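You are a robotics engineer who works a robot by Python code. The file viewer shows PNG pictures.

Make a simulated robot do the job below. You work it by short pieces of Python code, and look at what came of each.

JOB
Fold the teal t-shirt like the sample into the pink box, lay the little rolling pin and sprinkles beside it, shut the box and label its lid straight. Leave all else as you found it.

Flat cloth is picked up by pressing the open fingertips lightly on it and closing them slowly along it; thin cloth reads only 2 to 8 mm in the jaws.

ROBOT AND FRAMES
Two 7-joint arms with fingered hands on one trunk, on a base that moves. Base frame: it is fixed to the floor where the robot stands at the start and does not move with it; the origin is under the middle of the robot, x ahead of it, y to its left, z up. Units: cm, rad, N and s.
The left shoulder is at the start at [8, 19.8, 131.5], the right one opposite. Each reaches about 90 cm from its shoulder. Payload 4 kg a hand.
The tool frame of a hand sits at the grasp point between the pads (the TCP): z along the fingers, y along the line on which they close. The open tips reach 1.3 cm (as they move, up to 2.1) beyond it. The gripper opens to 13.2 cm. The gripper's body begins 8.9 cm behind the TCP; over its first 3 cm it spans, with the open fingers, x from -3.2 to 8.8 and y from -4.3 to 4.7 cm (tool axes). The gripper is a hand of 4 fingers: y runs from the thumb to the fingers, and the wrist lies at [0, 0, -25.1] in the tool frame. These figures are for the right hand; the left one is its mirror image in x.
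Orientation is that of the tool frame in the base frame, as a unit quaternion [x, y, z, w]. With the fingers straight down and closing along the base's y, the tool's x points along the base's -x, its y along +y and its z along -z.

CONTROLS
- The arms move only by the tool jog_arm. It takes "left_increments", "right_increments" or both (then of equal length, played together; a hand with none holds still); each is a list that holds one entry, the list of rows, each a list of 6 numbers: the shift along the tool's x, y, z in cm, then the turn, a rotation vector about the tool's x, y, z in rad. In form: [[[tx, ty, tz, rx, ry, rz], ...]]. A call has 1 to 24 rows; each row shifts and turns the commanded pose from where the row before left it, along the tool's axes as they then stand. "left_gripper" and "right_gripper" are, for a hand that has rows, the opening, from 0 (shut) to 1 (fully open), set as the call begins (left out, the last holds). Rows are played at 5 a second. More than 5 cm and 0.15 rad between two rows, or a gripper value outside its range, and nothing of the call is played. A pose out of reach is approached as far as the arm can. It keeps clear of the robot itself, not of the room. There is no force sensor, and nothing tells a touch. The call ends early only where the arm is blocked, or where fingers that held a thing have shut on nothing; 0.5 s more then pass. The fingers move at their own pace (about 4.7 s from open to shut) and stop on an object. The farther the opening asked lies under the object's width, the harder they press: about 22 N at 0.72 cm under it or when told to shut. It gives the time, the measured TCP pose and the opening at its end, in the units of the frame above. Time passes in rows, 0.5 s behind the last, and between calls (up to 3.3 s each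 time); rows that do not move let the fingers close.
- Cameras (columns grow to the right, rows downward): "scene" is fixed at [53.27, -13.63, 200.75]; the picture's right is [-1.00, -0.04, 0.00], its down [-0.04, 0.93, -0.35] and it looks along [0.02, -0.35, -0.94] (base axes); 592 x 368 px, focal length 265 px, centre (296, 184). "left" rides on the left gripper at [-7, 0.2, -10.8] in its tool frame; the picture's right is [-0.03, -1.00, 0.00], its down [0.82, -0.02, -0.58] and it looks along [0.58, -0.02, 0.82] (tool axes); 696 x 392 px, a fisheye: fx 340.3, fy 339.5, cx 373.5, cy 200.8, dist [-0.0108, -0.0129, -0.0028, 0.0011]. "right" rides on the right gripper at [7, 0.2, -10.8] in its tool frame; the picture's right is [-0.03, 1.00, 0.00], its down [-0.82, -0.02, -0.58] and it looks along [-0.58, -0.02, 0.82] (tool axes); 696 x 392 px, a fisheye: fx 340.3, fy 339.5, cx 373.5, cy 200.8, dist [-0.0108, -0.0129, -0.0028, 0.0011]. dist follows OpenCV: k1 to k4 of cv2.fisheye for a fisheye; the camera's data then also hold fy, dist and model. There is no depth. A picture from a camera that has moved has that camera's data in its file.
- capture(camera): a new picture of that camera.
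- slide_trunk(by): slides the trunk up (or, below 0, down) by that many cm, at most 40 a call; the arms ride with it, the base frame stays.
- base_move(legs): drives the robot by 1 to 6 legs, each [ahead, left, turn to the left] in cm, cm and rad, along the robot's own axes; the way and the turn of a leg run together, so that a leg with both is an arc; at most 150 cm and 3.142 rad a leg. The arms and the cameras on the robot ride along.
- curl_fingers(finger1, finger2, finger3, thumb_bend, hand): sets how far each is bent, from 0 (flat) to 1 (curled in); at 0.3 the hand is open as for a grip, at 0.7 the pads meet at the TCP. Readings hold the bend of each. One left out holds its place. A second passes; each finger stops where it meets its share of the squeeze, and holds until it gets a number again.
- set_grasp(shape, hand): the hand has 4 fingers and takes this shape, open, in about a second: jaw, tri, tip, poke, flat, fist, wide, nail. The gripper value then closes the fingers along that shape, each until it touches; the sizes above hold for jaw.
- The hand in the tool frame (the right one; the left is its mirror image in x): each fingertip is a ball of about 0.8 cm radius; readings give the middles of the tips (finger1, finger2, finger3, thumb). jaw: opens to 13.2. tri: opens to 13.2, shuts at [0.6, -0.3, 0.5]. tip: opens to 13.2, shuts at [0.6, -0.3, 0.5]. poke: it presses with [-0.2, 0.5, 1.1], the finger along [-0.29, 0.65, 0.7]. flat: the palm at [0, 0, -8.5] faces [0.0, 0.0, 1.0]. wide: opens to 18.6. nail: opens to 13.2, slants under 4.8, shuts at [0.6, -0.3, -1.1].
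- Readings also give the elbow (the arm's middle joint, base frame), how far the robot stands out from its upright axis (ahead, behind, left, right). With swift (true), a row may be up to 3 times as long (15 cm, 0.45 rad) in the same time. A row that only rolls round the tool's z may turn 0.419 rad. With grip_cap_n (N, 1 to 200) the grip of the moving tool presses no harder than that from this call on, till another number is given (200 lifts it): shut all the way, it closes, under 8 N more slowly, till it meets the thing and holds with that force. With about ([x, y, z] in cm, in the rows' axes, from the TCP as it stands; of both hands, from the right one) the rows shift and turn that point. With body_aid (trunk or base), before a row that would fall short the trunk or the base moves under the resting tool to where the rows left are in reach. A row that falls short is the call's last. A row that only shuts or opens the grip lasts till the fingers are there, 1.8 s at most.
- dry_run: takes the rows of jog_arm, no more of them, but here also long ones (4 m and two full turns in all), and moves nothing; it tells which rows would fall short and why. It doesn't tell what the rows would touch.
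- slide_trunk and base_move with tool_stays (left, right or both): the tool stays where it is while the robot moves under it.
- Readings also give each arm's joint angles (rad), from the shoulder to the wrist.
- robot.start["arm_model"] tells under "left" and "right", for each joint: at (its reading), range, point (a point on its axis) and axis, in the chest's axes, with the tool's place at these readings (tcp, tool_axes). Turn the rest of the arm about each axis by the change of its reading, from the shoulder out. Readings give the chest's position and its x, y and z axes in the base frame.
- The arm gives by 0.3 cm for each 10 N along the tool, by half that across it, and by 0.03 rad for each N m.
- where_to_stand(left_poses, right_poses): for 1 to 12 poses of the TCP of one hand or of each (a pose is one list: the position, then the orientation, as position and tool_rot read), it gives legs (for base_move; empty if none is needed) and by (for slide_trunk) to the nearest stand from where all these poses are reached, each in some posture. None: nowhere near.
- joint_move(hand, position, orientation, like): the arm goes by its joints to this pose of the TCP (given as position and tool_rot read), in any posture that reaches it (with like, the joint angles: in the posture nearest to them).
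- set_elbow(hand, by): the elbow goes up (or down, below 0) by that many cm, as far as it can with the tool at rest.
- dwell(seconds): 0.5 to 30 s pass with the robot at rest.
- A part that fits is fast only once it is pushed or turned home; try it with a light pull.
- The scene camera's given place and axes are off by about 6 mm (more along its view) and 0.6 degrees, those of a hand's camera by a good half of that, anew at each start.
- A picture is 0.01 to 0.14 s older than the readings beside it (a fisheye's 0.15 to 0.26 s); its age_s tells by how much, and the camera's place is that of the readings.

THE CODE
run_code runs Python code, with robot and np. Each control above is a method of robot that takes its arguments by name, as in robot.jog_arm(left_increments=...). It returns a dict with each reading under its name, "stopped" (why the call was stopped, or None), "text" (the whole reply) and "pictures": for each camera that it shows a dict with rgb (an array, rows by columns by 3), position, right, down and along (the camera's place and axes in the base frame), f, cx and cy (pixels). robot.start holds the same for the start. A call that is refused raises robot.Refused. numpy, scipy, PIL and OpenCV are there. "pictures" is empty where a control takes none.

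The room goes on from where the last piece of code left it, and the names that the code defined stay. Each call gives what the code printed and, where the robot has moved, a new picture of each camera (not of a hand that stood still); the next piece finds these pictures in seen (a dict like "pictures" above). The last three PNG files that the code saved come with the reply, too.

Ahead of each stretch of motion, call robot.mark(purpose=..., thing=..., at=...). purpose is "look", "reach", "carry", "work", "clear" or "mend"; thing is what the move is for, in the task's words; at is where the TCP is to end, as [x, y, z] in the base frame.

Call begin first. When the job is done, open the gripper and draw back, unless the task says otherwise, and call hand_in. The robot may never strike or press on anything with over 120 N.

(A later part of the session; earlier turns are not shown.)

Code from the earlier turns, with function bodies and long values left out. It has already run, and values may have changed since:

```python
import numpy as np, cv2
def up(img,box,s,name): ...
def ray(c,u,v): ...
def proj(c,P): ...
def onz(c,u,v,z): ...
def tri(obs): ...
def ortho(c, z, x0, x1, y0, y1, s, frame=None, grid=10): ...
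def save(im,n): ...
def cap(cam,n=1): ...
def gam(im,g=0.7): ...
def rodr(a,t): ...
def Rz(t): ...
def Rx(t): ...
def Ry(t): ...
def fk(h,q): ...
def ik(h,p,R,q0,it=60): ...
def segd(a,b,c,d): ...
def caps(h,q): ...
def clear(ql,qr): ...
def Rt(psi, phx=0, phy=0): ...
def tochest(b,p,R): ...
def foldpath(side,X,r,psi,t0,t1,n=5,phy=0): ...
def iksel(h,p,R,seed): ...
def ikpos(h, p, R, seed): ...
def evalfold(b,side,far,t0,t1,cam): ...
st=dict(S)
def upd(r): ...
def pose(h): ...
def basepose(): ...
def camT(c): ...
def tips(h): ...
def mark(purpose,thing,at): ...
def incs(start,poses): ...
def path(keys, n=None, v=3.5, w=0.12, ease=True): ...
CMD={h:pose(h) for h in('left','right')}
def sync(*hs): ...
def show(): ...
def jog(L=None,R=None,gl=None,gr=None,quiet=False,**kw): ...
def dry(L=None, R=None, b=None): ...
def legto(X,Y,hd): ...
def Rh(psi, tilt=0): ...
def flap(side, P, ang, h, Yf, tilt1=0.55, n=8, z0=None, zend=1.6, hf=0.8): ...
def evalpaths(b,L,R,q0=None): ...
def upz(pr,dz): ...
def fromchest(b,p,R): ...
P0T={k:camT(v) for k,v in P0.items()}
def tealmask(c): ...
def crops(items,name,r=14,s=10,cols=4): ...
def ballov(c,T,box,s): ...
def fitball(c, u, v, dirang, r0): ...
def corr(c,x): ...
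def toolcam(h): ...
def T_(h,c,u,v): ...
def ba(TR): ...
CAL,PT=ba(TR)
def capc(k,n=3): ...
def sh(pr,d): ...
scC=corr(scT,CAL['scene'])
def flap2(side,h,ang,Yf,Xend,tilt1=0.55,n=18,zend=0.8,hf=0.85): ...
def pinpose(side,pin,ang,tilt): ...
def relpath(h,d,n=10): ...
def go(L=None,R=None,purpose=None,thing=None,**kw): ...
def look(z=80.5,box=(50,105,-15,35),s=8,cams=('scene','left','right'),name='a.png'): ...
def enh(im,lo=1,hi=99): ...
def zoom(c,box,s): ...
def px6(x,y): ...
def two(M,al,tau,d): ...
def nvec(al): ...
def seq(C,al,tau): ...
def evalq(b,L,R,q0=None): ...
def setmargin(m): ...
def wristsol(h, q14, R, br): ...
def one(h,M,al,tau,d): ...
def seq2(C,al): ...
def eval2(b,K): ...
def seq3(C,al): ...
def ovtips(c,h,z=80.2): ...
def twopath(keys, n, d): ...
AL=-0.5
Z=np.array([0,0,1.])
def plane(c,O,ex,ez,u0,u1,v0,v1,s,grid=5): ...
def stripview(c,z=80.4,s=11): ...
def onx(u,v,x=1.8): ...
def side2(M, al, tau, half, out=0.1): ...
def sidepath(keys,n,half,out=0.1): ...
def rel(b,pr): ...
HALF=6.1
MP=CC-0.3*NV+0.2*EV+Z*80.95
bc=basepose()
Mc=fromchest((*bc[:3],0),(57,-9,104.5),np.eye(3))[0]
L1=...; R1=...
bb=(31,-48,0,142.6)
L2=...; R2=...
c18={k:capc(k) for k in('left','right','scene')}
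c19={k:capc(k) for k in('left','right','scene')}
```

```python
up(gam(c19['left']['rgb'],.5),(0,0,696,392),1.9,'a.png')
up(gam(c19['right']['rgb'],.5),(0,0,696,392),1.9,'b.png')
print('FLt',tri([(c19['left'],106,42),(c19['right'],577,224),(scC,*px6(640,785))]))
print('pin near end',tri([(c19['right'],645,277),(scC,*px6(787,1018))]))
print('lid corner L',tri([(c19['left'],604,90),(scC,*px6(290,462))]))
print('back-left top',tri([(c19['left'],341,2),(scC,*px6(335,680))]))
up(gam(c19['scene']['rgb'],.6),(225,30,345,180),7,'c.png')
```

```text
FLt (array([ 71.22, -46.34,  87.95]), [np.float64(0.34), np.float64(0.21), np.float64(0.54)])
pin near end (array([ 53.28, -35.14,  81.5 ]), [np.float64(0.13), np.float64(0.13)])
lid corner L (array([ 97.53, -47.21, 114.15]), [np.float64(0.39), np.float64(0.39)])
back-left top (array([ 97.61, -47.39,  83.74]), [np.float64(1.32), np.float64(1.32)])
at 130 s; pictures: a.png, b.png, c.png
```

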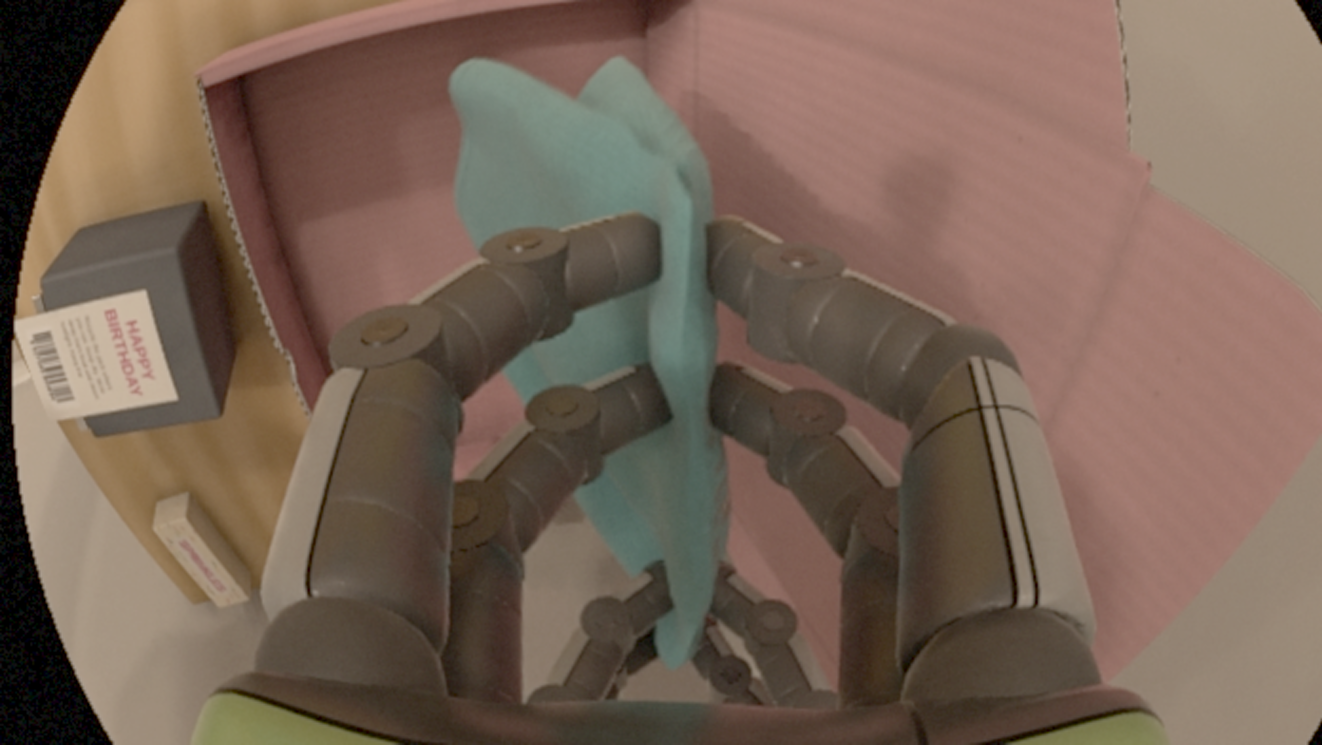

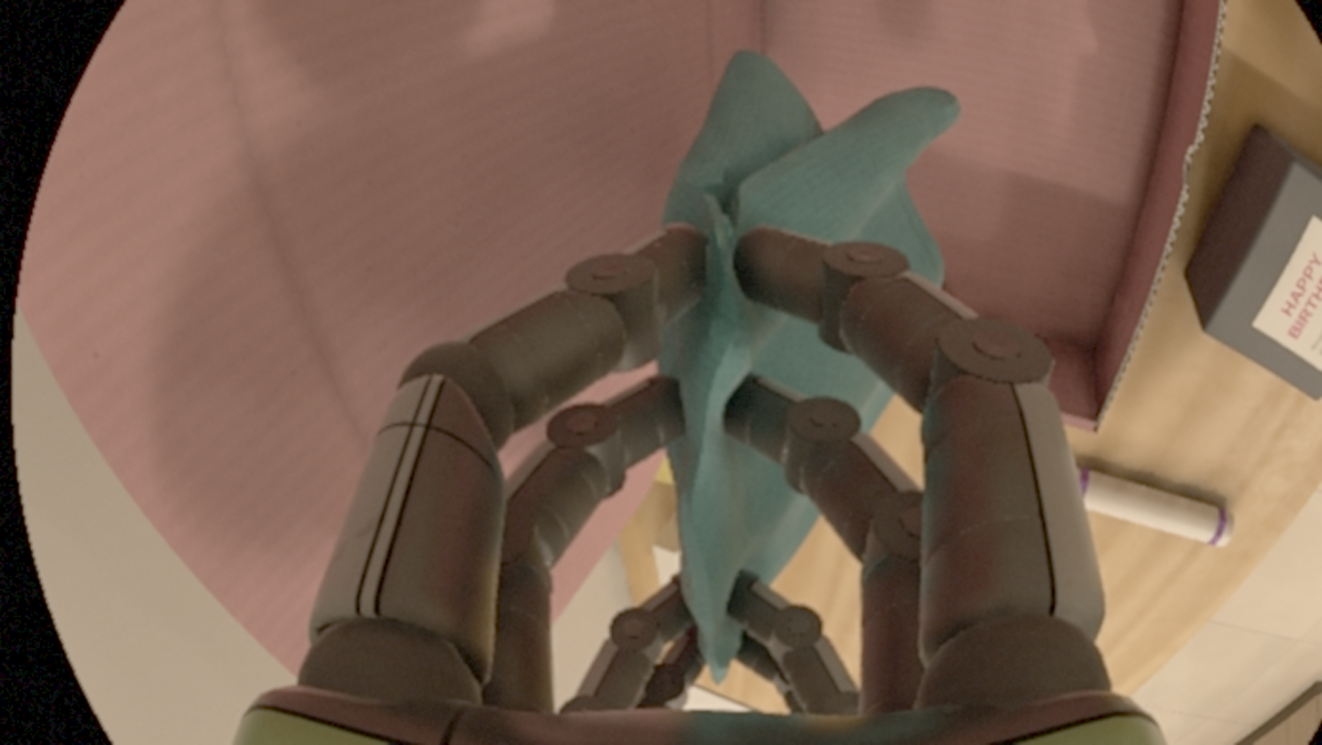

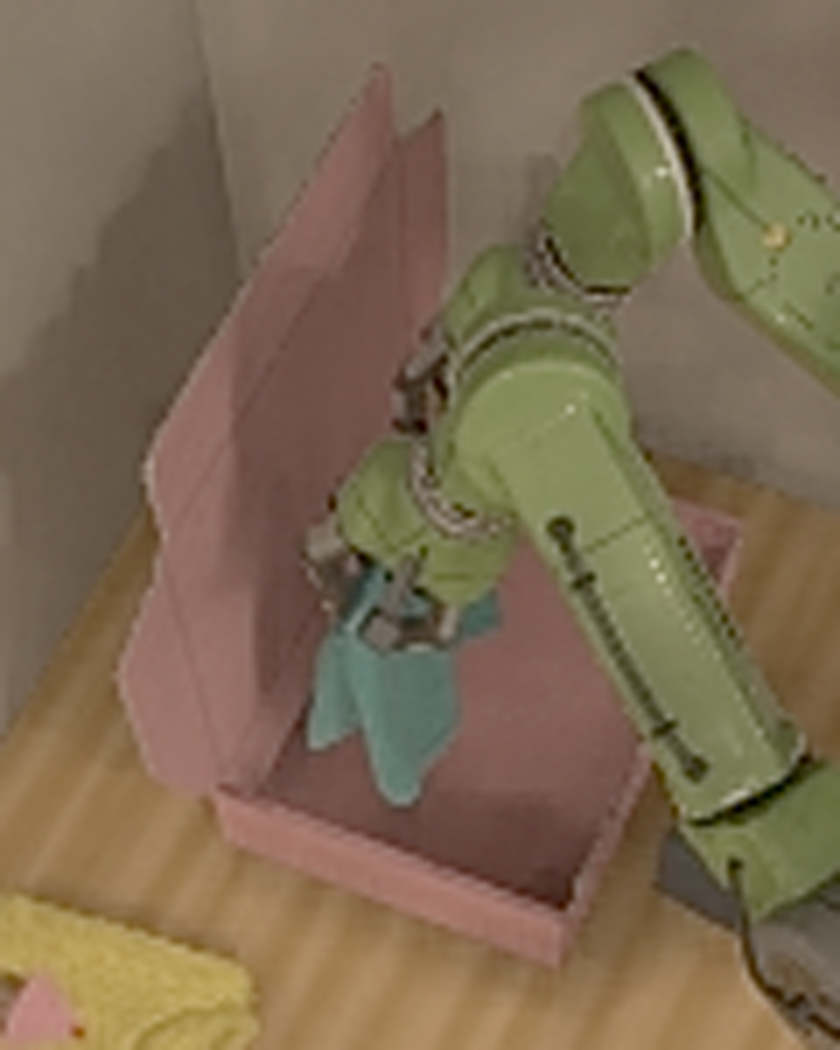

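```python
s7=lambda x,y:(c19['scene'],225+x/7-.5,30+y/7-.5)
print('hemL',tri([s7(402,800),(c19['left'],243,38)]),'colL',tri([s7(313,745),(c19['left'],325,35)]),'hemR',tri([s7(497,622),(c19['right'],502,55)]))
f=lambda h,x,y,z:onz(c19[h],x/1.9-.5,y/1.9-.5,z).round(2)
print('left wall inner top',f('left',210,86,88),f('left',400,28,88),f('left',540,3,88),'outer',f('left',197,72,88),f('left',380,8,88))
print('front wall top',f('left',201,80,88),f('left',228,215,88),f('left',270,330,88),f('right',1222,10,88),f('right',1160,270,88),f('right',1098,428,88))
print('floor back edge',f('left',645,35,80.3),f('left',645,65,80.3),f('right',764,5,80.3),f('right',764,50,80.3),'floor front',f('left',242,78,80.3),f('right',1175,5,80.3),f('right',1095,345,80.3))
print('hinge',f('left',694,20,88),f('left',694,100,88),f('right',708,10,88),f('right',708,90,88))
for tz in(142.4,136,132,128):
  for tau in(.55,.65,.75,.85):
    L,R=sidepath([((90,-57.8,102),0,tau*.9),((93.3,-57.8,100),0,tau),((88,-57.8,98),0,tau)],4,HALF,0.12)
    o=evalq((*basepose()[:3],tz),L,R);print(tz,tau,np.round(o[:4],2),o[4]['left'].round(2))
```

```text
hemL (array([ 84.39, -48.77,  91.14]), [np.float64(0.08), np.float64(0.08)]) colL (array([ 90.88, -48.96,  93.87]), [np.float64(0.06), np.float64(0.06)]) hemR (array([ 83.87, -64.33,  91.42]), [np.float64(0.01), np.float64(0.01)])
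left wall inner top [ 71.85 -46.49  88.  ] [ 81.86 -46.35  88.  ] [ 88.84 -46.24  88.  ] outer [ 71.28 -45.54  88.  ] [ 80.99 -45.12  88.  ]
front wall top [ 71.42 -46.02  88.  ] [ 71.12 -53.41  88.  ] [ 71.27 -60.71  88.  ] [ 71.43 -72.09  88.  ] [ 71.46 -57.62  88.  ] [ 71.35 -46.21  88.  ]
floor back edge [ 97.25 -49.79  80.3 ] [ 97.25 -51.89  80.3 ] [ 97.37 -66.66  80.3 ] [ 97.38 -63.53  80.3 ] floor front [ 71.65 -47.49  80.3 ] [ 72.09 -71.46  80.3 ] [ 71.75 -47.31  80.3 ]
hinge [ 97.17 -47.83  88.  ] [ 97.29 -52.56  88.  ] [ 97.59 -67.16  88.  ] [ 97.74 -62.42  88.  ]
142.4 0.55 [0.   5.11 0.06 7.74] [-0.49  0.01  0.59  1.29  2.53  1.6  -0.03]
142.4 0.65 [0.02 5.11 0.03 8.29] [-0.52 -0.05  0.56  1.35  2.52  1.47  0.05]
142.4 0.75 [ 0.07  5.07  0.03 10.43] [-0.54 -0.09  0.53  1.4   2.5   1.33  0.14]
142.4 0.85 [ 0.36 -9.   -9.   -9.  ] [-0.5   0.01  0.52  1.34  2.51  1.3   0.1 ]
136 0.55 [0.01 5.11 0.14 7.56] [-0.49  0.01  0.72  1.32  2.44  1.81 -0.14]
136 0.65 [0.   5.11 0.09 7.01] [-0.52 -0.06  0.69  1.4   2.44  1.68 -0.07]
136 0.75 [0.   5.11 0.03 6.64] [-0.54 -0.11  0.65  1.46  2.44  1.54  0.01]
136 0.85 [0.   5.11 0.03 8.42] [-0.57 -0.15  0.61  1.52  2.42  1.4   0.1 ]
132 0.55 [0.   5.11 0.2  7.59] [-0.49  0.01  0.81  1.31  2.38  1.93 -0.22]
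132 0.65 [0.01 5.11 0.14 7.02] [-0.52 -0.04  0.77  1.4   2.39  1.81 -0.15]
132 0.75 [0.   5.11 0.08 6.61] [-0.54 -0.1   0.74  1.48  2.39  1.67 -0.07]
132 0.85 [0.01 5.11 0.03 6.58] [-0.57 -0.15  0.69  1.54  2.39  1.53  0.02]
128 0.55 [0.01 5.11 0.25 7.77] [-0.49  0.03  0.9   1.28  2.31  2.06 -0.29]
128 0.65 [0.   5.11 0.19 7.13] [-0.52 -0.03  0.86  1.38  2.33  1.93 -0.22]
128 0.75 [0.01 5.11 0.13 6.68] [-0.54 -0.08  0.82  1.47  2.34  1.8  -0.15]
128 0.85 [0.   5.11 0.07 6.38] [-0.57 -0.13  0.77  1.55  2.34  1.65 -0.07]
at 130 s; pictures: none, as the robot has not moved
```

```python
def midpin(): return sum(CMD[h][0]+CMD[h][1][:,2]*.5 for h in('left','right'))/2
mark('carry','teal t-shirt',pose('right')[0]-[0,0,9.8])
r=upd(robot.slide_trunk(by=-9.8));sync();show()
M=midpin();print(M)
L,R=sidepath([(M,0.005,.45),((90.5,-57.5,100.6),0,.65),((93.6,-57.6,100.0),0,.78)],10,HALF,0.08)
r=go(L,R,'carry','teal t-shirt')
c20={k:capc(k) for k in('left','right','scene')}
save(np.hstack([zoom(c20['left'],(130,0,460,330),2),zoom(c20['right'],(290,0,620,330),2)]),'a.png')
up(gam(c20['scene']['rgb'],.6),(235,85,335,175),9,'c.png')
```

```text
left [ 86.48 -50.98 101.46] err [0. 0. 0.] [0. 0. 0.] open 0.1 q [-0.5   0.02  0.94  1.24  2.23  2.18 -0.35]
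right [ 86.49 -63.17 101.36] err [0. 0. 0.] [0. 0. 0.] open 0.0 q [-0.07 -0.35  1.33  1.16  2.48  2.08 -0.64]
t 132.0 base [ 2.9260e+01 -4.8690e+01  1.0000e-02  1.3275e+02] stopped None
[ 86.69829324 -57.07221678 100.96080604]
every row is in reach
left [ 93.23 -51.44 100.31] err [-0.02  0.02 -0.04] [0.002 0.002 0.   ] open 0.1 q [-0.51  0.05  0.7   1.34  2.38  1.62 -0.06]
right [ 93.28 -63.73 100.33] err [ 0.03  0.01 -0.02] [ 0.005 -0.001  0.002] open 0.0 q [-0.05 -0.3   1.06  1.31  2.74  1.52 -0.41]
t 134.7 base [ 2.9260e+01 -4.8690e+01  1.0000e-02  1.3275e+02] stopped None
at 135 s; pictures: scene, right, left, a.png, c.png
```

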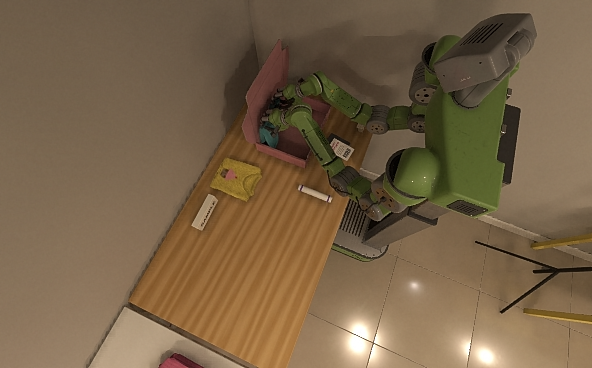

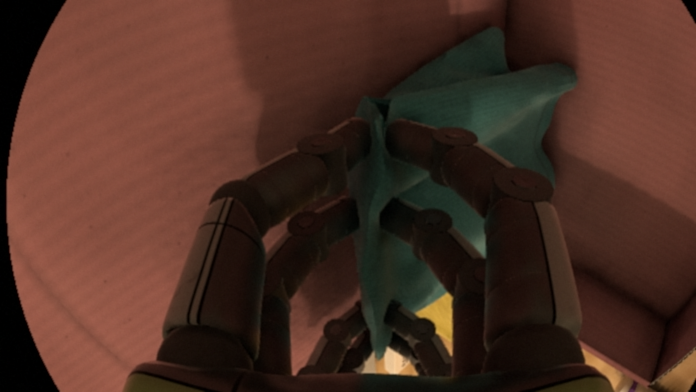

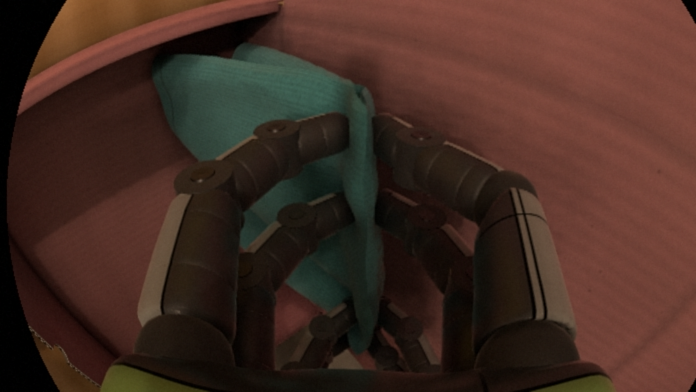

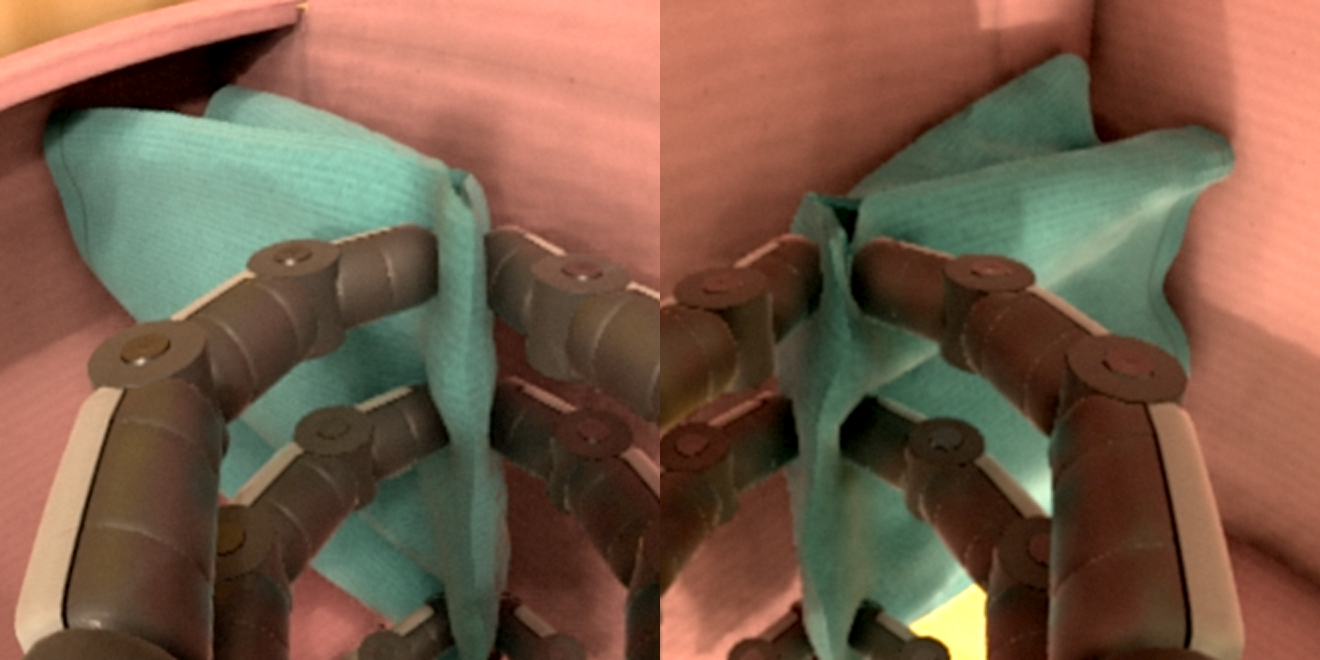

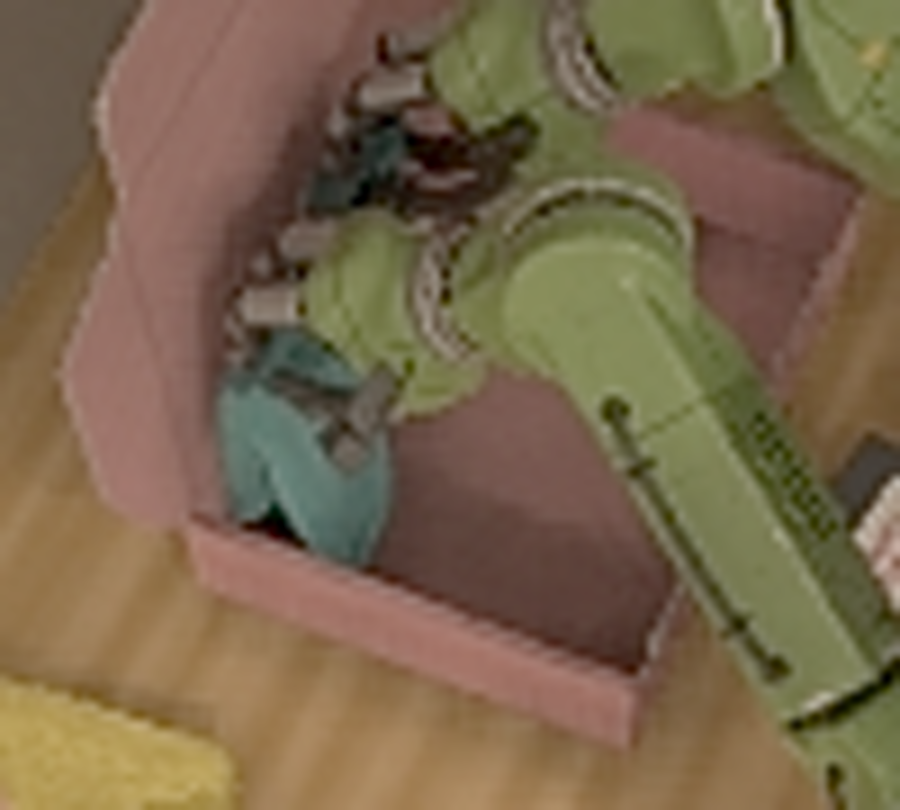

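```python
for h,u,v in[('left',155,62),('left',172,125),('right',576,76),('right',541,145),('right',553,180)]: print(h,onz(c20[h],u,v,80.9).round(1))
L,R=sidepath([(midpin(),0,.78),((89.5,-57.8,98.6),0,.78),((84,-57.9,96),0,.78),((80.6,-58,92.5),0,.76)],14,HALF,0.08)
r=go(L,R,'carry','teal t-shirt')
c21={k:capc(k) for k in('left','right','scene')}
save(np.hstack([zoom(c21['left'],(130,0,460,330),2),zoom(c21['right'],(290,0,620,330),2)]),'a.png')
up(gam(c21['scene']['rgb'],.6),(235,85,335,175),9,'c.png')
```

```text
left [ 89.9 -48.9  80.9]
left [ 90.1 -54.5  80.9]
right [ 90.5 -65.   80.9]
right [ 92.1 -58.   80.9]
right [ 90.1 -55.2  80.9]
every row is in reach
left [ 80.32 -51.83  92.74] err [ 0.06  0.03 -0.12] [-0.001 -0.002 -0.004] open 0.1 q [-0.7  -0.33  0.67  1.63  2.28  1.57  0.16]
right [ 80.24 -64.14  92.76] err [-0.01 -0.   -0.1 ] [-0.001 -0.001  0.   ] open 0.0 q [-0.07 -0.76  0.95  1.7   2.79  1.33 -0.32]
t 138.0 base [ 2.9260e+01 -4.8690e+01  1.0000e-02  1.3275e+02] stopped None
at 139 s; pictures: scene, right, left, a.png, c.png
```

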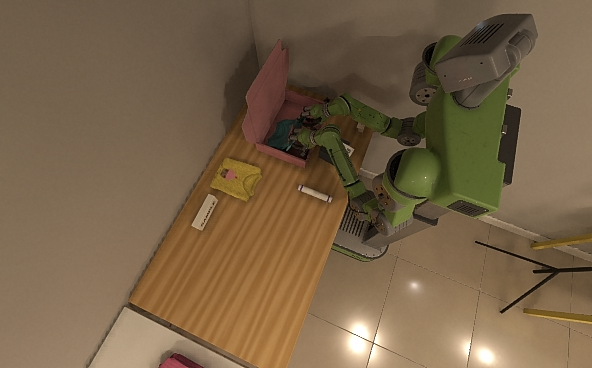

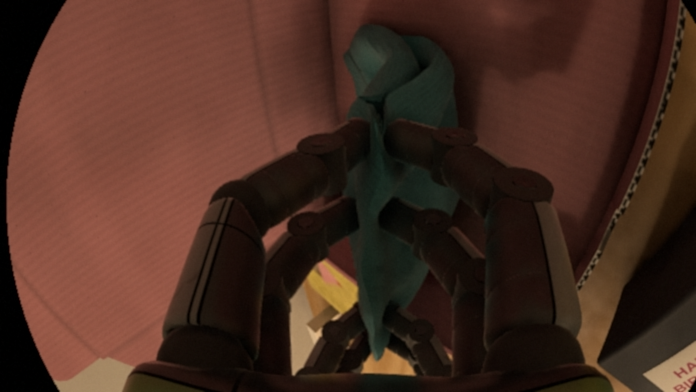

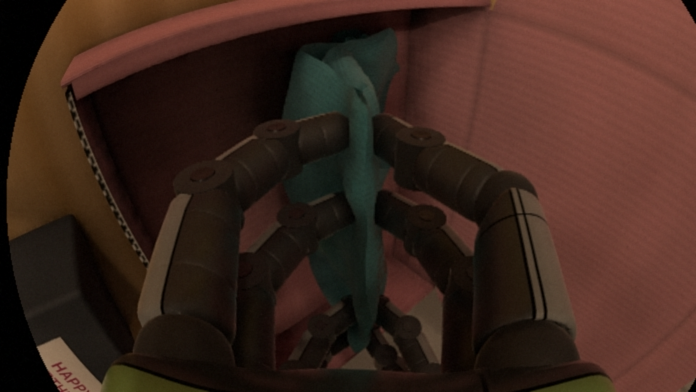

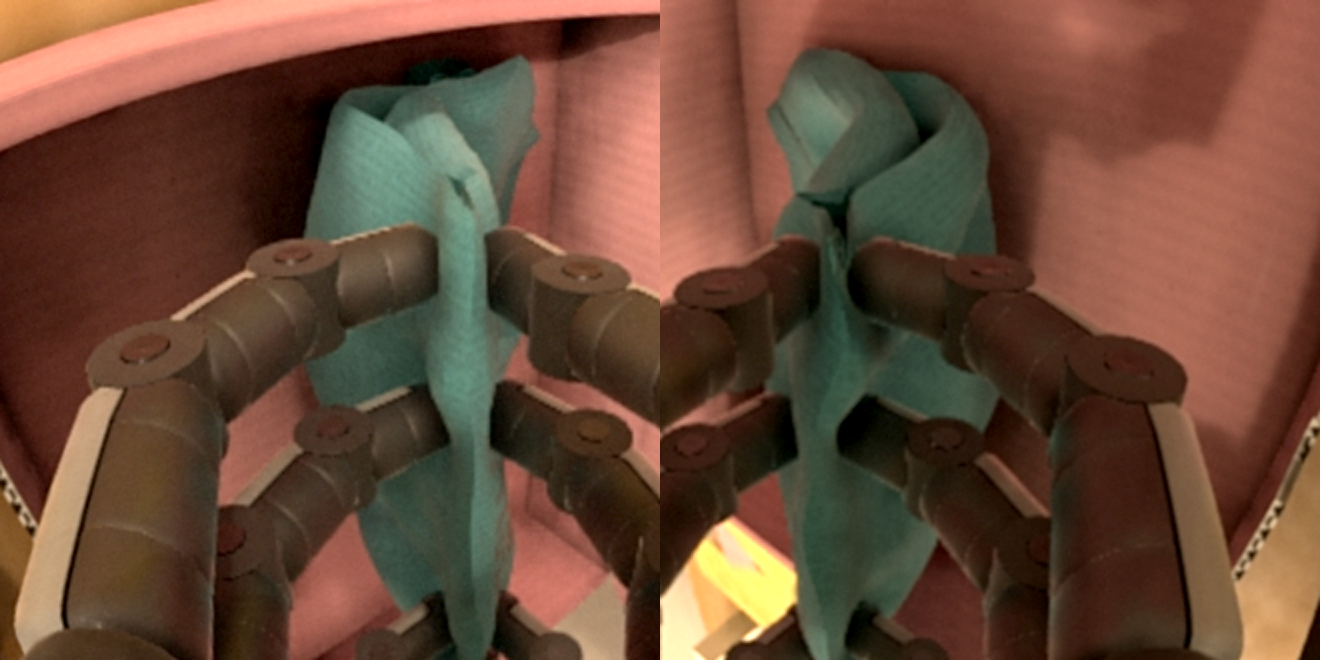

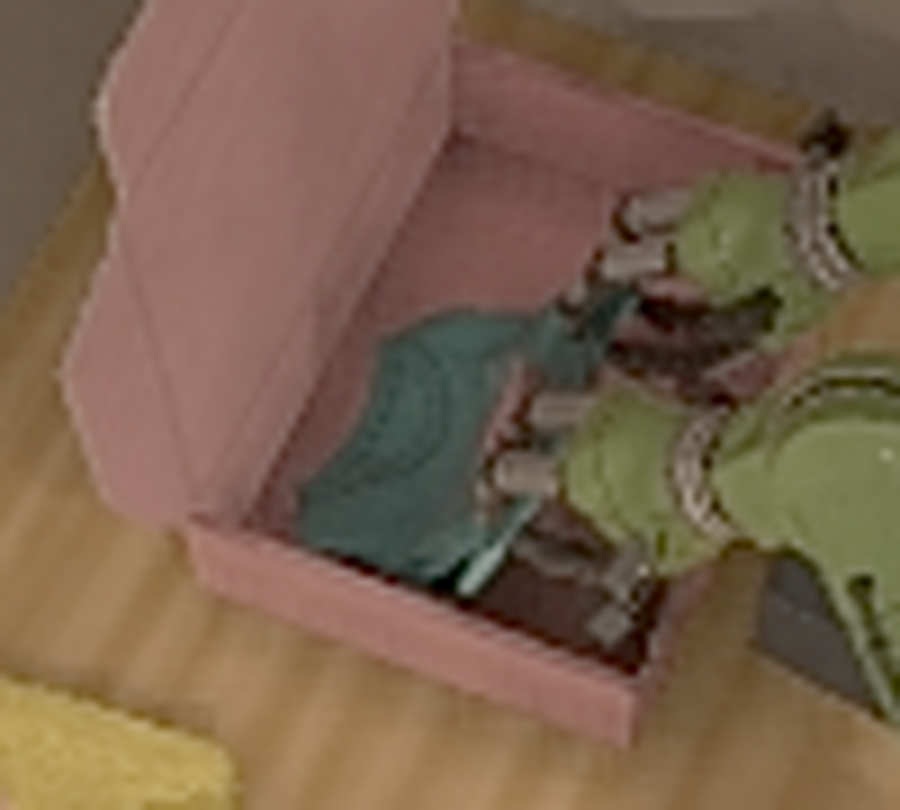

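```python
L,R=sidepath([(midpin(),0,.76),((80.4,-58,88.2),0,.66),((79.6,-58,85),0,.33),((78.3,-58,83.4),0,0.03)],14,HALF,0.08)
r=go(L,R,'carry','teal t-shirt')
c22={k:capc(k) for k in('left','right','scene')}
save(np.hstack([zoom(c22['left'],(200,0,696,392),1.5),zoom(c22['right'],(60,0,556,392),1.5)]),'a.png')
up(gam(c22['scene']['rgb'],.6),(235,85,335,175),9,'c.png')
```

```text
every row is in reach
left [ 78.29 -51.85  83.83] err [ 0.01  0.01 -0.07] [ 0.001 -0.003 -0.001] open 0.06 q [-0.5   0.05  0.67  1.08  2.45  2.14 -0.25]
right [ 78.3  -64.15  83.86] err [ 0.02 -0.01 -0.04] [-0.001 -0.003 -0.002] open 0.0 q [-0.04 -0.31  1.07  1.    2.49  2.12 -0.67]
t 143.1 base [ 2.9260e+01 -4.8690e+01  1.0000e-02  1.3275e+02] stopped None
at 143 s; pictures: scene, right, left, a.png, c.png
```

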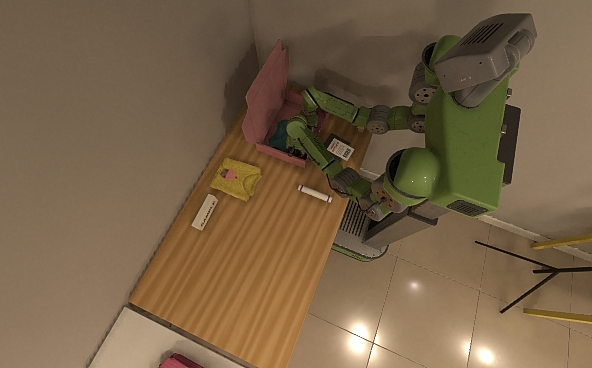

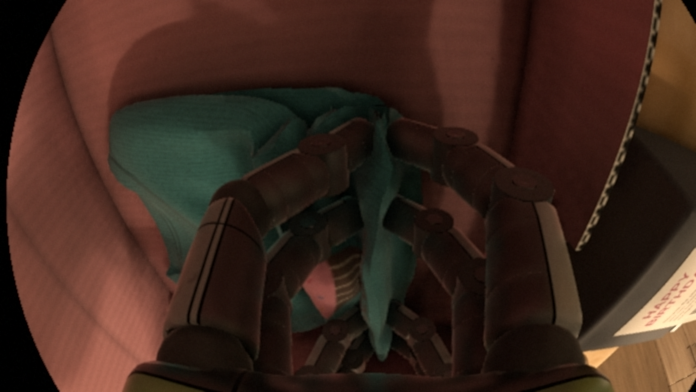

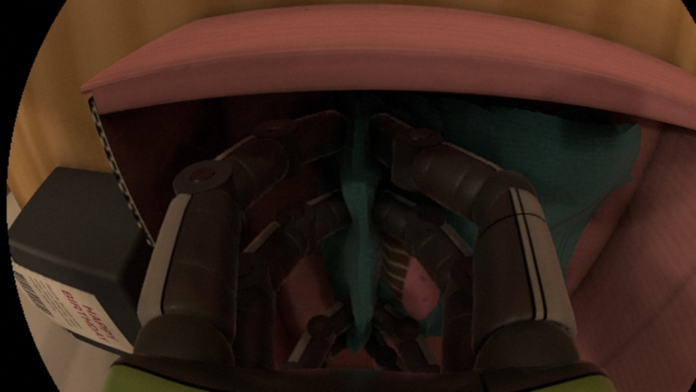

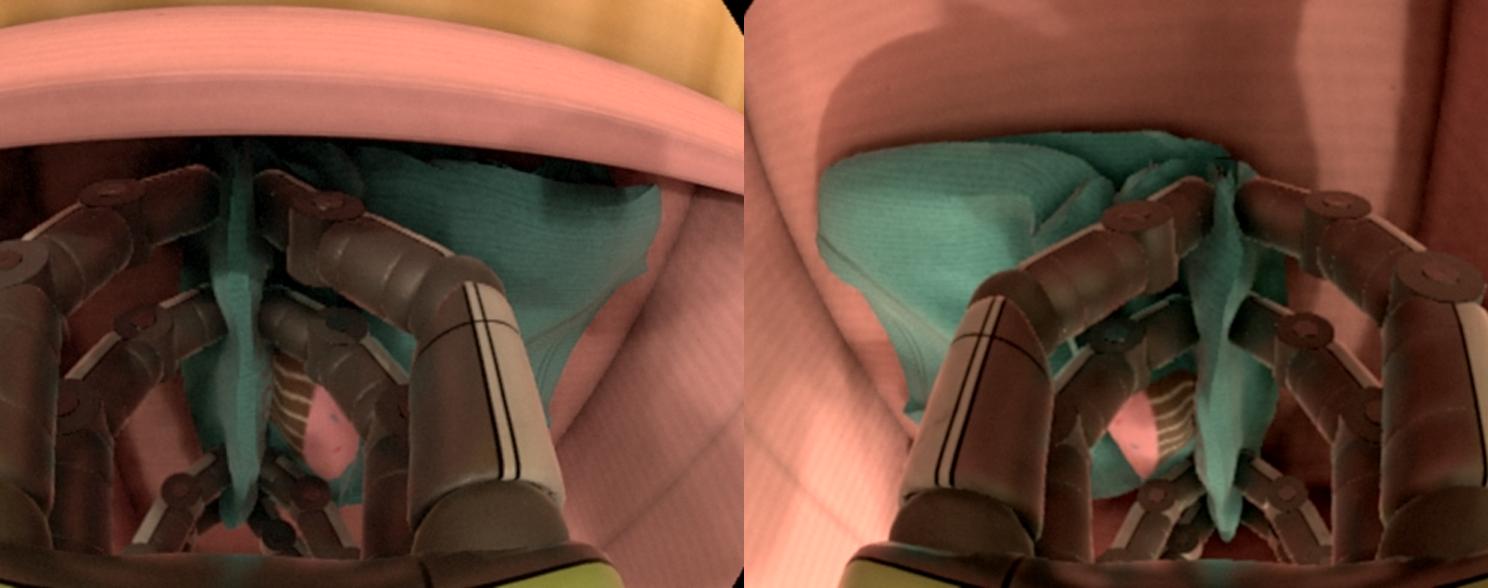

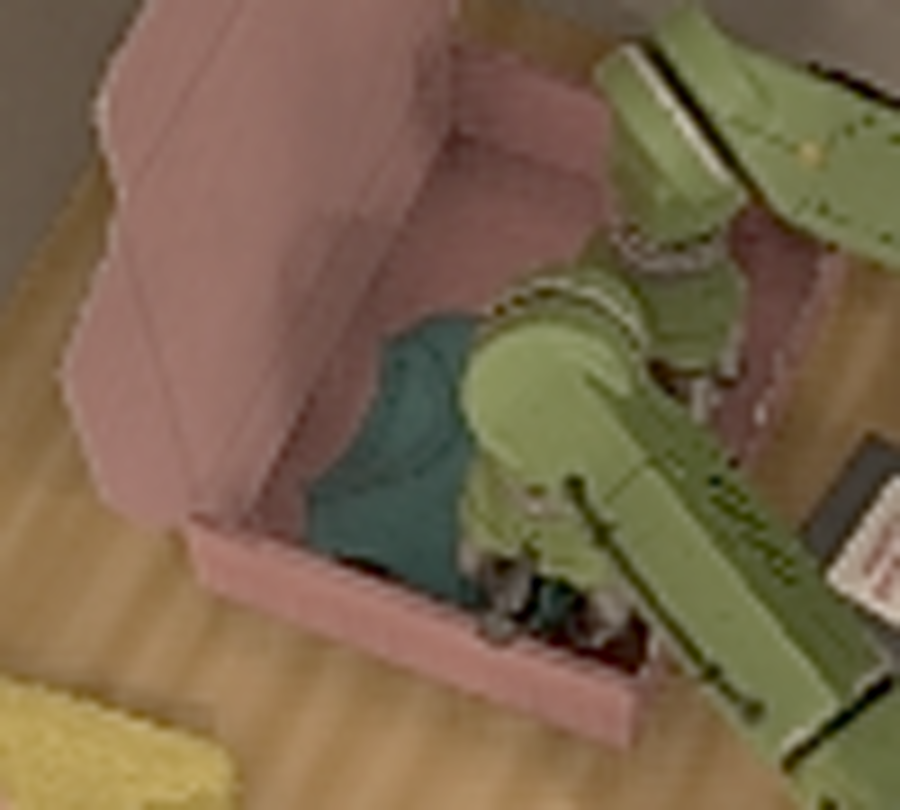

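```python
L,R=sidepath([(midpin(),0,.03),((78.2,-58,84.2),0,-0.1),((77.3,-58,85.6),0,-0.2),((75.5,-58,89.3),0,-0.2),((75.5,-58,92),0,-0.1)],16,HALF,0.08)
def fingerpts(pr,w):
    s=w/3.;K=np.array([[.8+1.5*s,.5],[2.68+1.45*s,.3],[4.36+1.1*s,-3.3],[3.9+.6*s,-5.9],[3.3,-8.3]])
    K=np.vstack([K[i]+(K[i+1]-K[i])*t for i in range(4) for t in(0,.33,.66)])
    P=np.array([[x,sy*y,z] for x in(-1.8,1.8) for sy in(-1,1) for y,z in K]);return pr[0]+P@pr[1].T
def dwall(P): return (np.hypot(np.maximum(P[:,0]-71.7,0)+np.maximum(71.2-P[:,0],0),np.maximum(P[:,2]-88,0))-1.0).min()
print(np.round([dwall(fingerpts(p,min(2.3,.56*(i+1)))) for i,p in enumerate(R)],1))
```

```text
[ 0.9  0.8  0.7  0.6  0.7  0.9  0.7  0.6  0.2 -0.2  0.4  1.3  2.1  2.8
  3.2  3.4]
at 143 s; pictures: none, as the robot has not moved
```

```python
L,R=sidepath([(midpin(),0,.03),((78.3,-58,84.2),0,-0.1),((77.8,-58,85.6),0,-0.2),((76.8,-58,89.3),0,-0.2),((77.5,-58,93),0,-0.05)],16,HALF,0.08)
cl=[dwall(fingerpts(p,min(2.3,.56*(i+1)))) for i,p in enumerate(R)];print(np.round(cl,1))
if min(cl)>0.45:
    r=go(L,R,'clear','teal t-shirt',gl=2.3/13.2,gr=2.3/13.2)
    c23={k:capc(k) for k in('left','right','scene')}
    save(np.hstack([zoom(c23['left'],(200,0,696,392),1.5),zoom(c23['right'],(60,0,556,392),1.5)]),'a.png')
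    save(np.hstack([gam(ortho(c23[k],82,68,100,-72,-43,14,grid=2),.45) for k in('scene','left','right')]),'b.png')
```

```text
[0.9 0.8 0.7 0.7 0.9 1.1 1.1 1.  0.8 1.  1.8 2.6 3.4 4.1 4.5 4.6]
every row is in reach
left [ 77.54 -51.83  93.38] err [ 0.02  0.03 -0.12] [ 0.003  0.001 -0.   ] open 2.14 q [-0.48  0.03  0.98  0.94  2.2   2.57 -0.53]
right [ 77.52 -64.14  93.47] err [-0.01  0.   -0.03] [-0.002 -0.002 -0.004] open 2.14 q [-0.04 -0.35  1.42  0.82  2.24  2.51 -0.91]
t 147.0 base [ 2.9260e+01 -4.8690e+01  1.0000e-02  1.3301e+02] stopped None
at 147 s; pictures: scene, right, left, a.png, b.png
```

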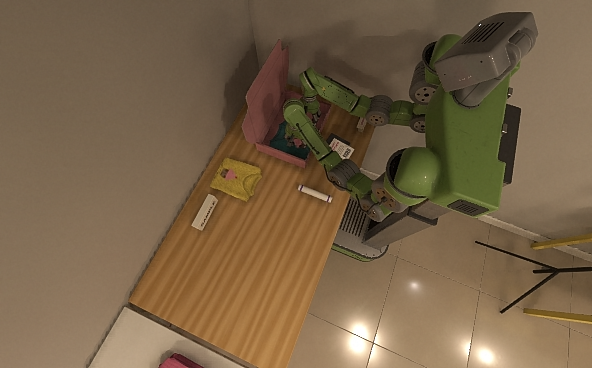

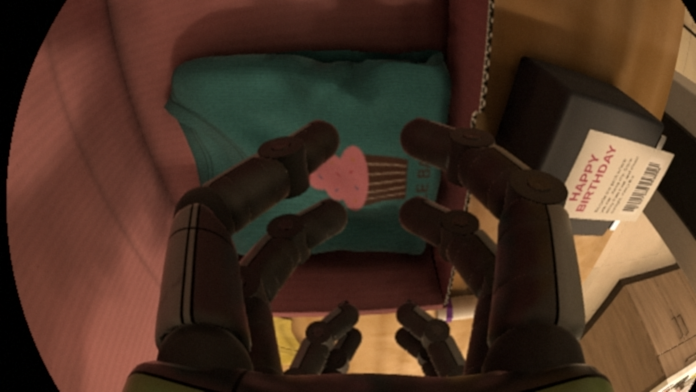

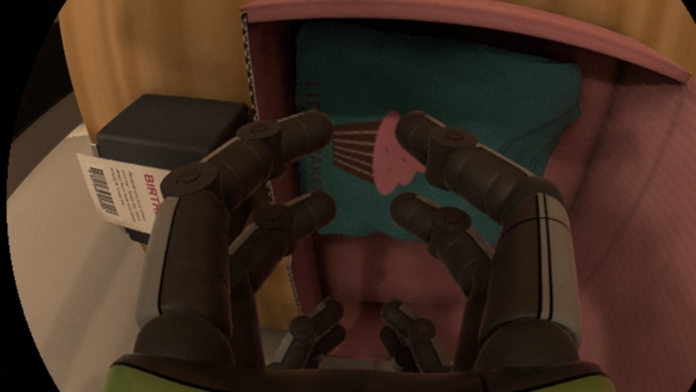

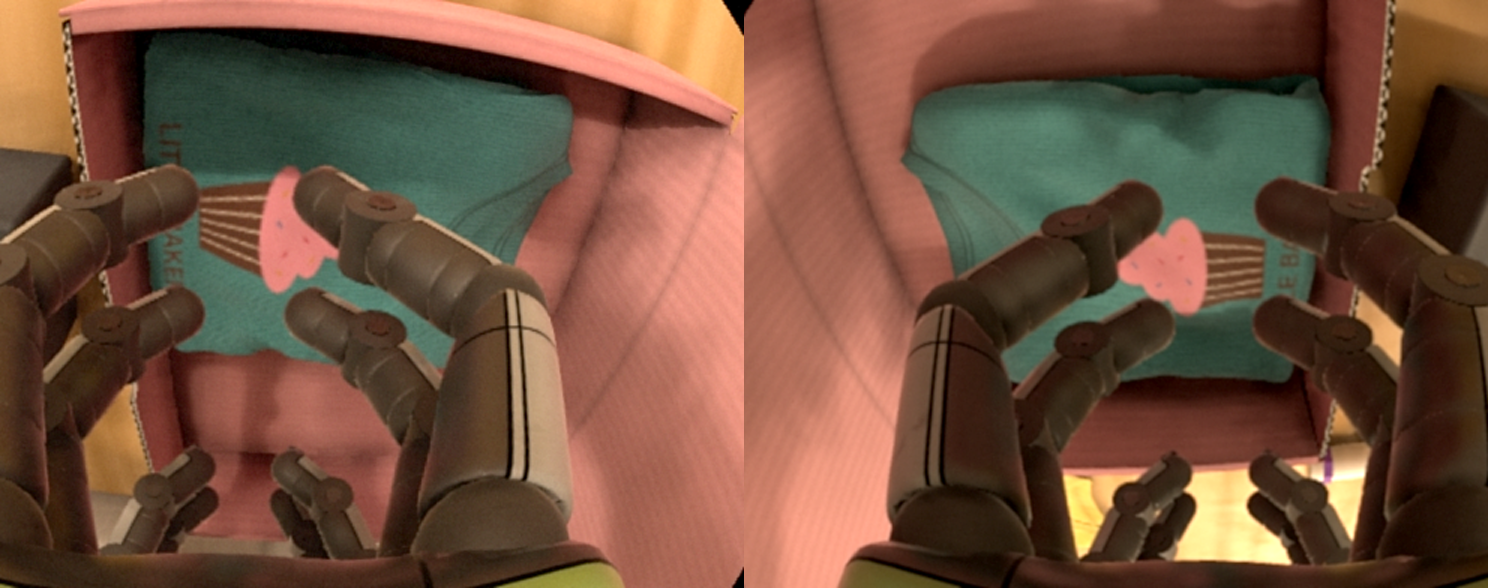

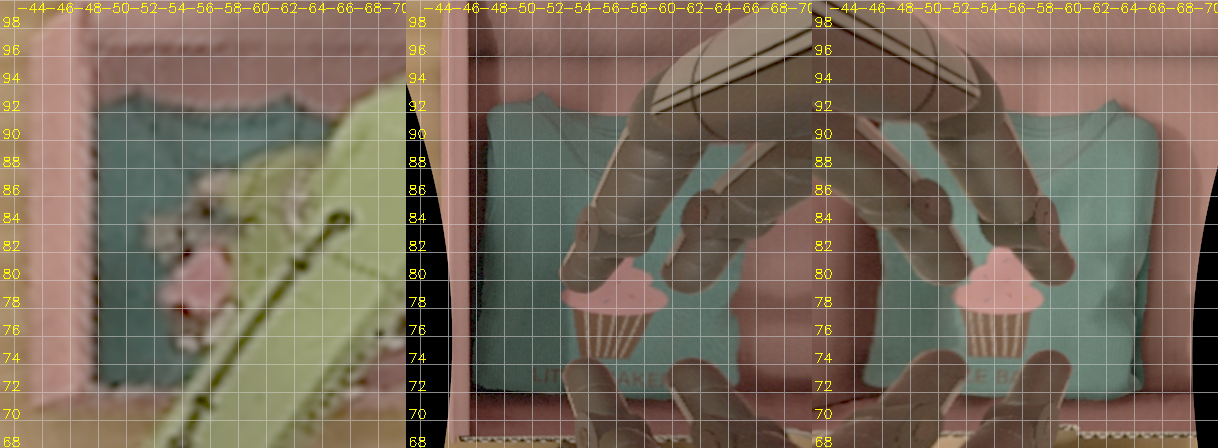

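```python
L,R=sidepath([(midpin(),0,-.05),((82.6,-57.2,90.5),0,0),((83,-57.2,86),0,0),((83,-57.2,81.75),0,0)],15,HALF,0.04)
print(np.round([dwall(fingerpts(p,min(8.5,2.2+.56*(i+1)))) for i,p in enumerate(R)],1))
r=go(L,R,'work','teal t-shirt',gl=8.5/13.2,gr=8.5/13.2)
print(tips('left').round(2),tips('right').round(2))
```

```text
[4.7 4.8 5.  5.2 5.3 5.2 4.7 4.3 3.8 3.4 2.9 2.8 2.8 2.8 2.8]
every row is in reach
left [ 83.08 -51.14  82.51] err [ 0.08 -0.06  0.26] [-0.003 -0.002  0.001] open 8.35 q [-0.45  0.3   0.51  0.87  2.5   2.04 -0.24]
right [ 83.05 -63.29  82.4 ] err [0.05 0.03 0.15] [ 0.    -0.001 -0.   ] open 8.42 q [-0.08 -0.03  0.9   0.8   2.5   2.05 -0.6 ]
t 150.5 base [ 2.9260e+01 -4.8690e+01  1.0000e-02  1.3303e+02] stopped None
[[ 78.08 -49.35  81.91]
 [ 78.09 -52.98  82.08]
 [ 88.11 -52.97  82.09]
 [ 88.19 -49.32  81.92]] [[ 77.95 -65.11  81.81]
 [ 77.98 -61.52  81.99]
 [ 88.02 -61.48  81.95]
 [ 88.06 -65.18  81.78]]
at 151 s; pictures: scene, right, left
```

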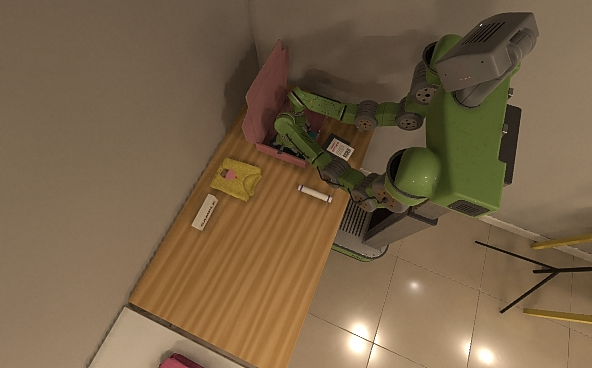

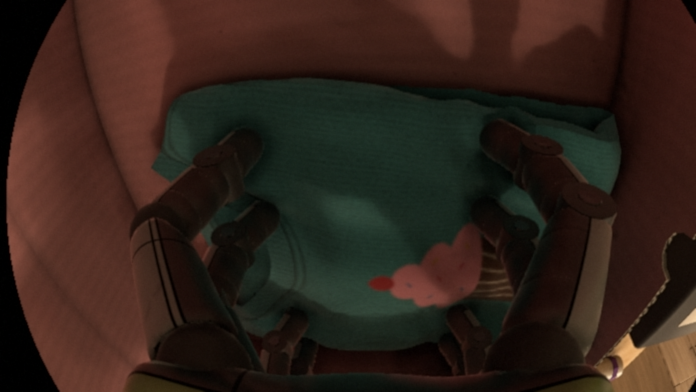

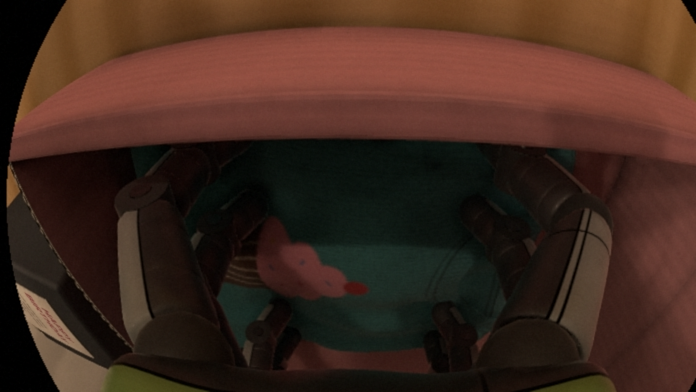

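```python
L1,R1=sidepath([(midpin(),0,0),((83.3,-57.3,82.0),0,0),((85.4,-58.1,82.0),0,0)],8,HALF,0.04)
L2,R2=sidepath([((85.4,-58.1,82.0),0,0),((85.4,-58.1,86),0,0),((82,-58.1,94),0,0)],8,HALF,0.04)
r=go(L1+L2,R1+R2,'work','teal t-shirt')
c24={k:capc(k) for k in('left','right','scene')}
save(np.hstack([gam(ortho(c24[k],83,68,100,-72,-43,14,grid=2),.45) for k in('scene','left','right')]),'b.png')
save(np.hstack([gam(ortho(c24[k],88,66,102,-86,-42,13,grid=2),.45) for k in('left','right')]),'a.png')
```

```text
every row is in reach
left [ 82.03 -52.01  94.44] err [ 0.03 -0.03 -0.06] [-0.002  0.003  0.001] open 8.58 q [-0.48  0.21  0.87  0.87  2.2   2.5  -0.5 ]
right [ 82.06 -64.22  94.4 ] err [ 0.06  0.   -0.1 ] [-0.001 -0.    -0.002] open 8.51 q [-0.06 -0.16  1.3   0.78  2.22  2.46 -0.87]
t 154.8 base [ 2.9260e+01 -4.8690e+01  1.0000e-02  1.3301e+02] stopped None
at 155 s; pictures: scene, right, left, b.png, a.png
```

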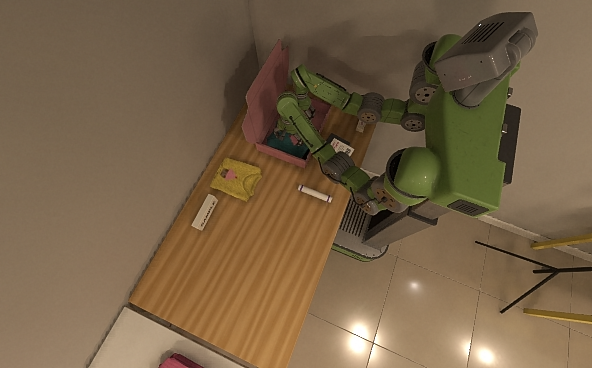

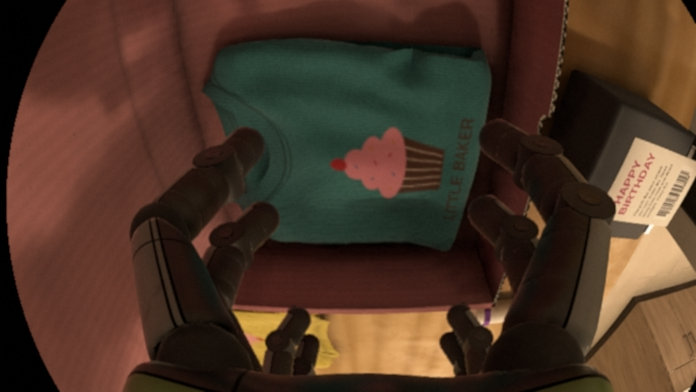

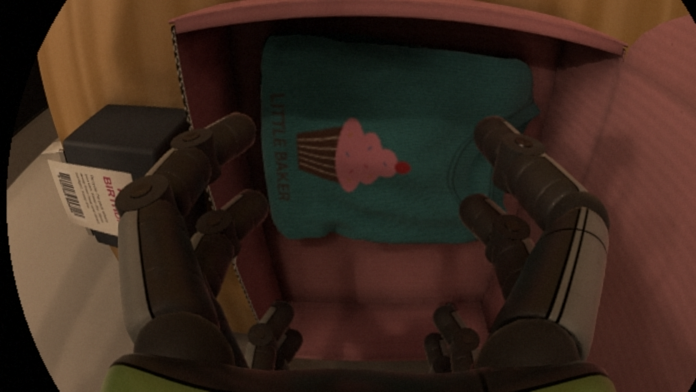

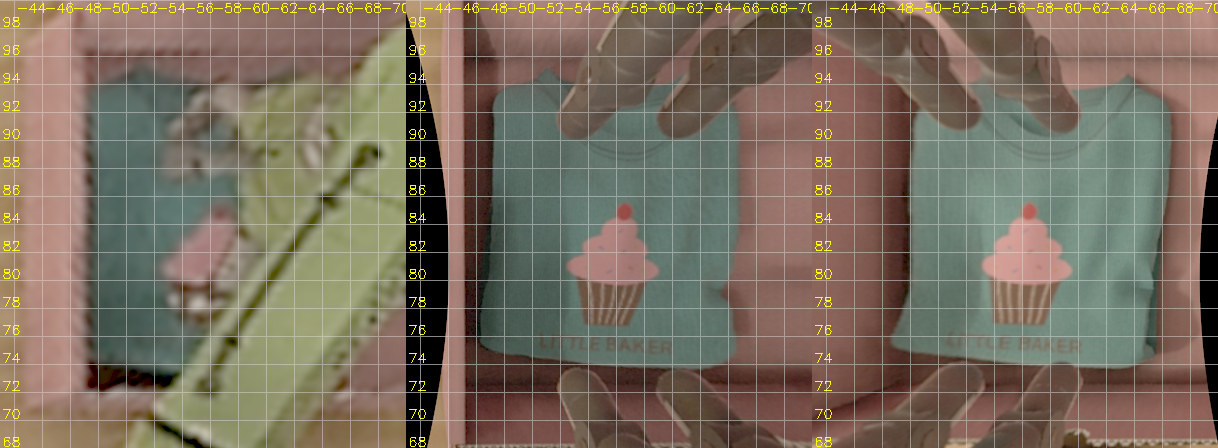

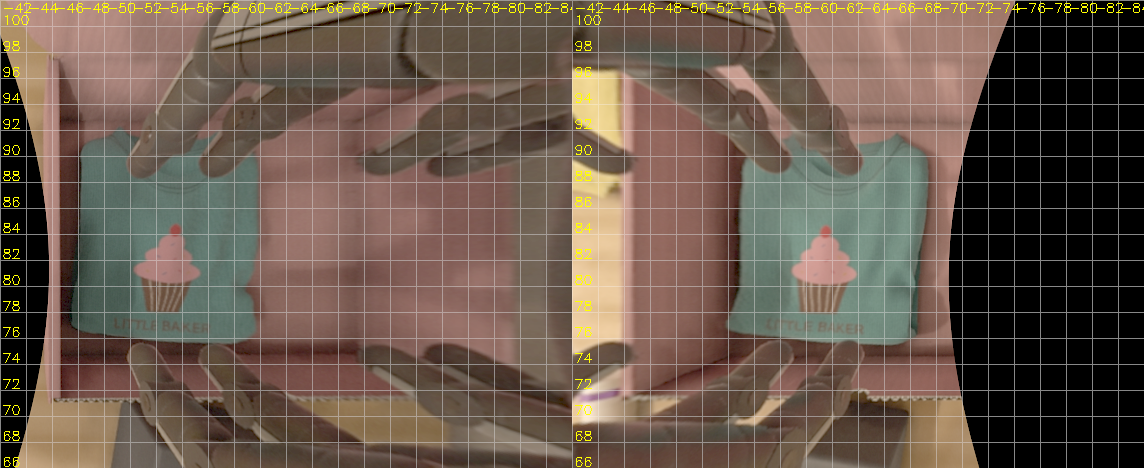

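```python
cR0=corr(P0T['right'],CAL['right'])
save(np.hstack([zoom(c19['left'],(70,250,150,330),8),zoom(scC,(345,102,385,142),16)]),'a.png')
save(np.hstack([zoom(cR0,(0,145,50,225),8),zoom(cR0,(280,270,360,380),6)[:640],zoom(c19['right'],(560,235,660,300),4).repeat(3,0)[:640]]),'b.png')
save(np.hstack([gam(ortho(scC,z,44,74,-94,-28,9,grid=2)) for z in(81.6,83.5)]),'c.png')
```

```text
at 155 s; pictures: a.png, b.png, c.png
```

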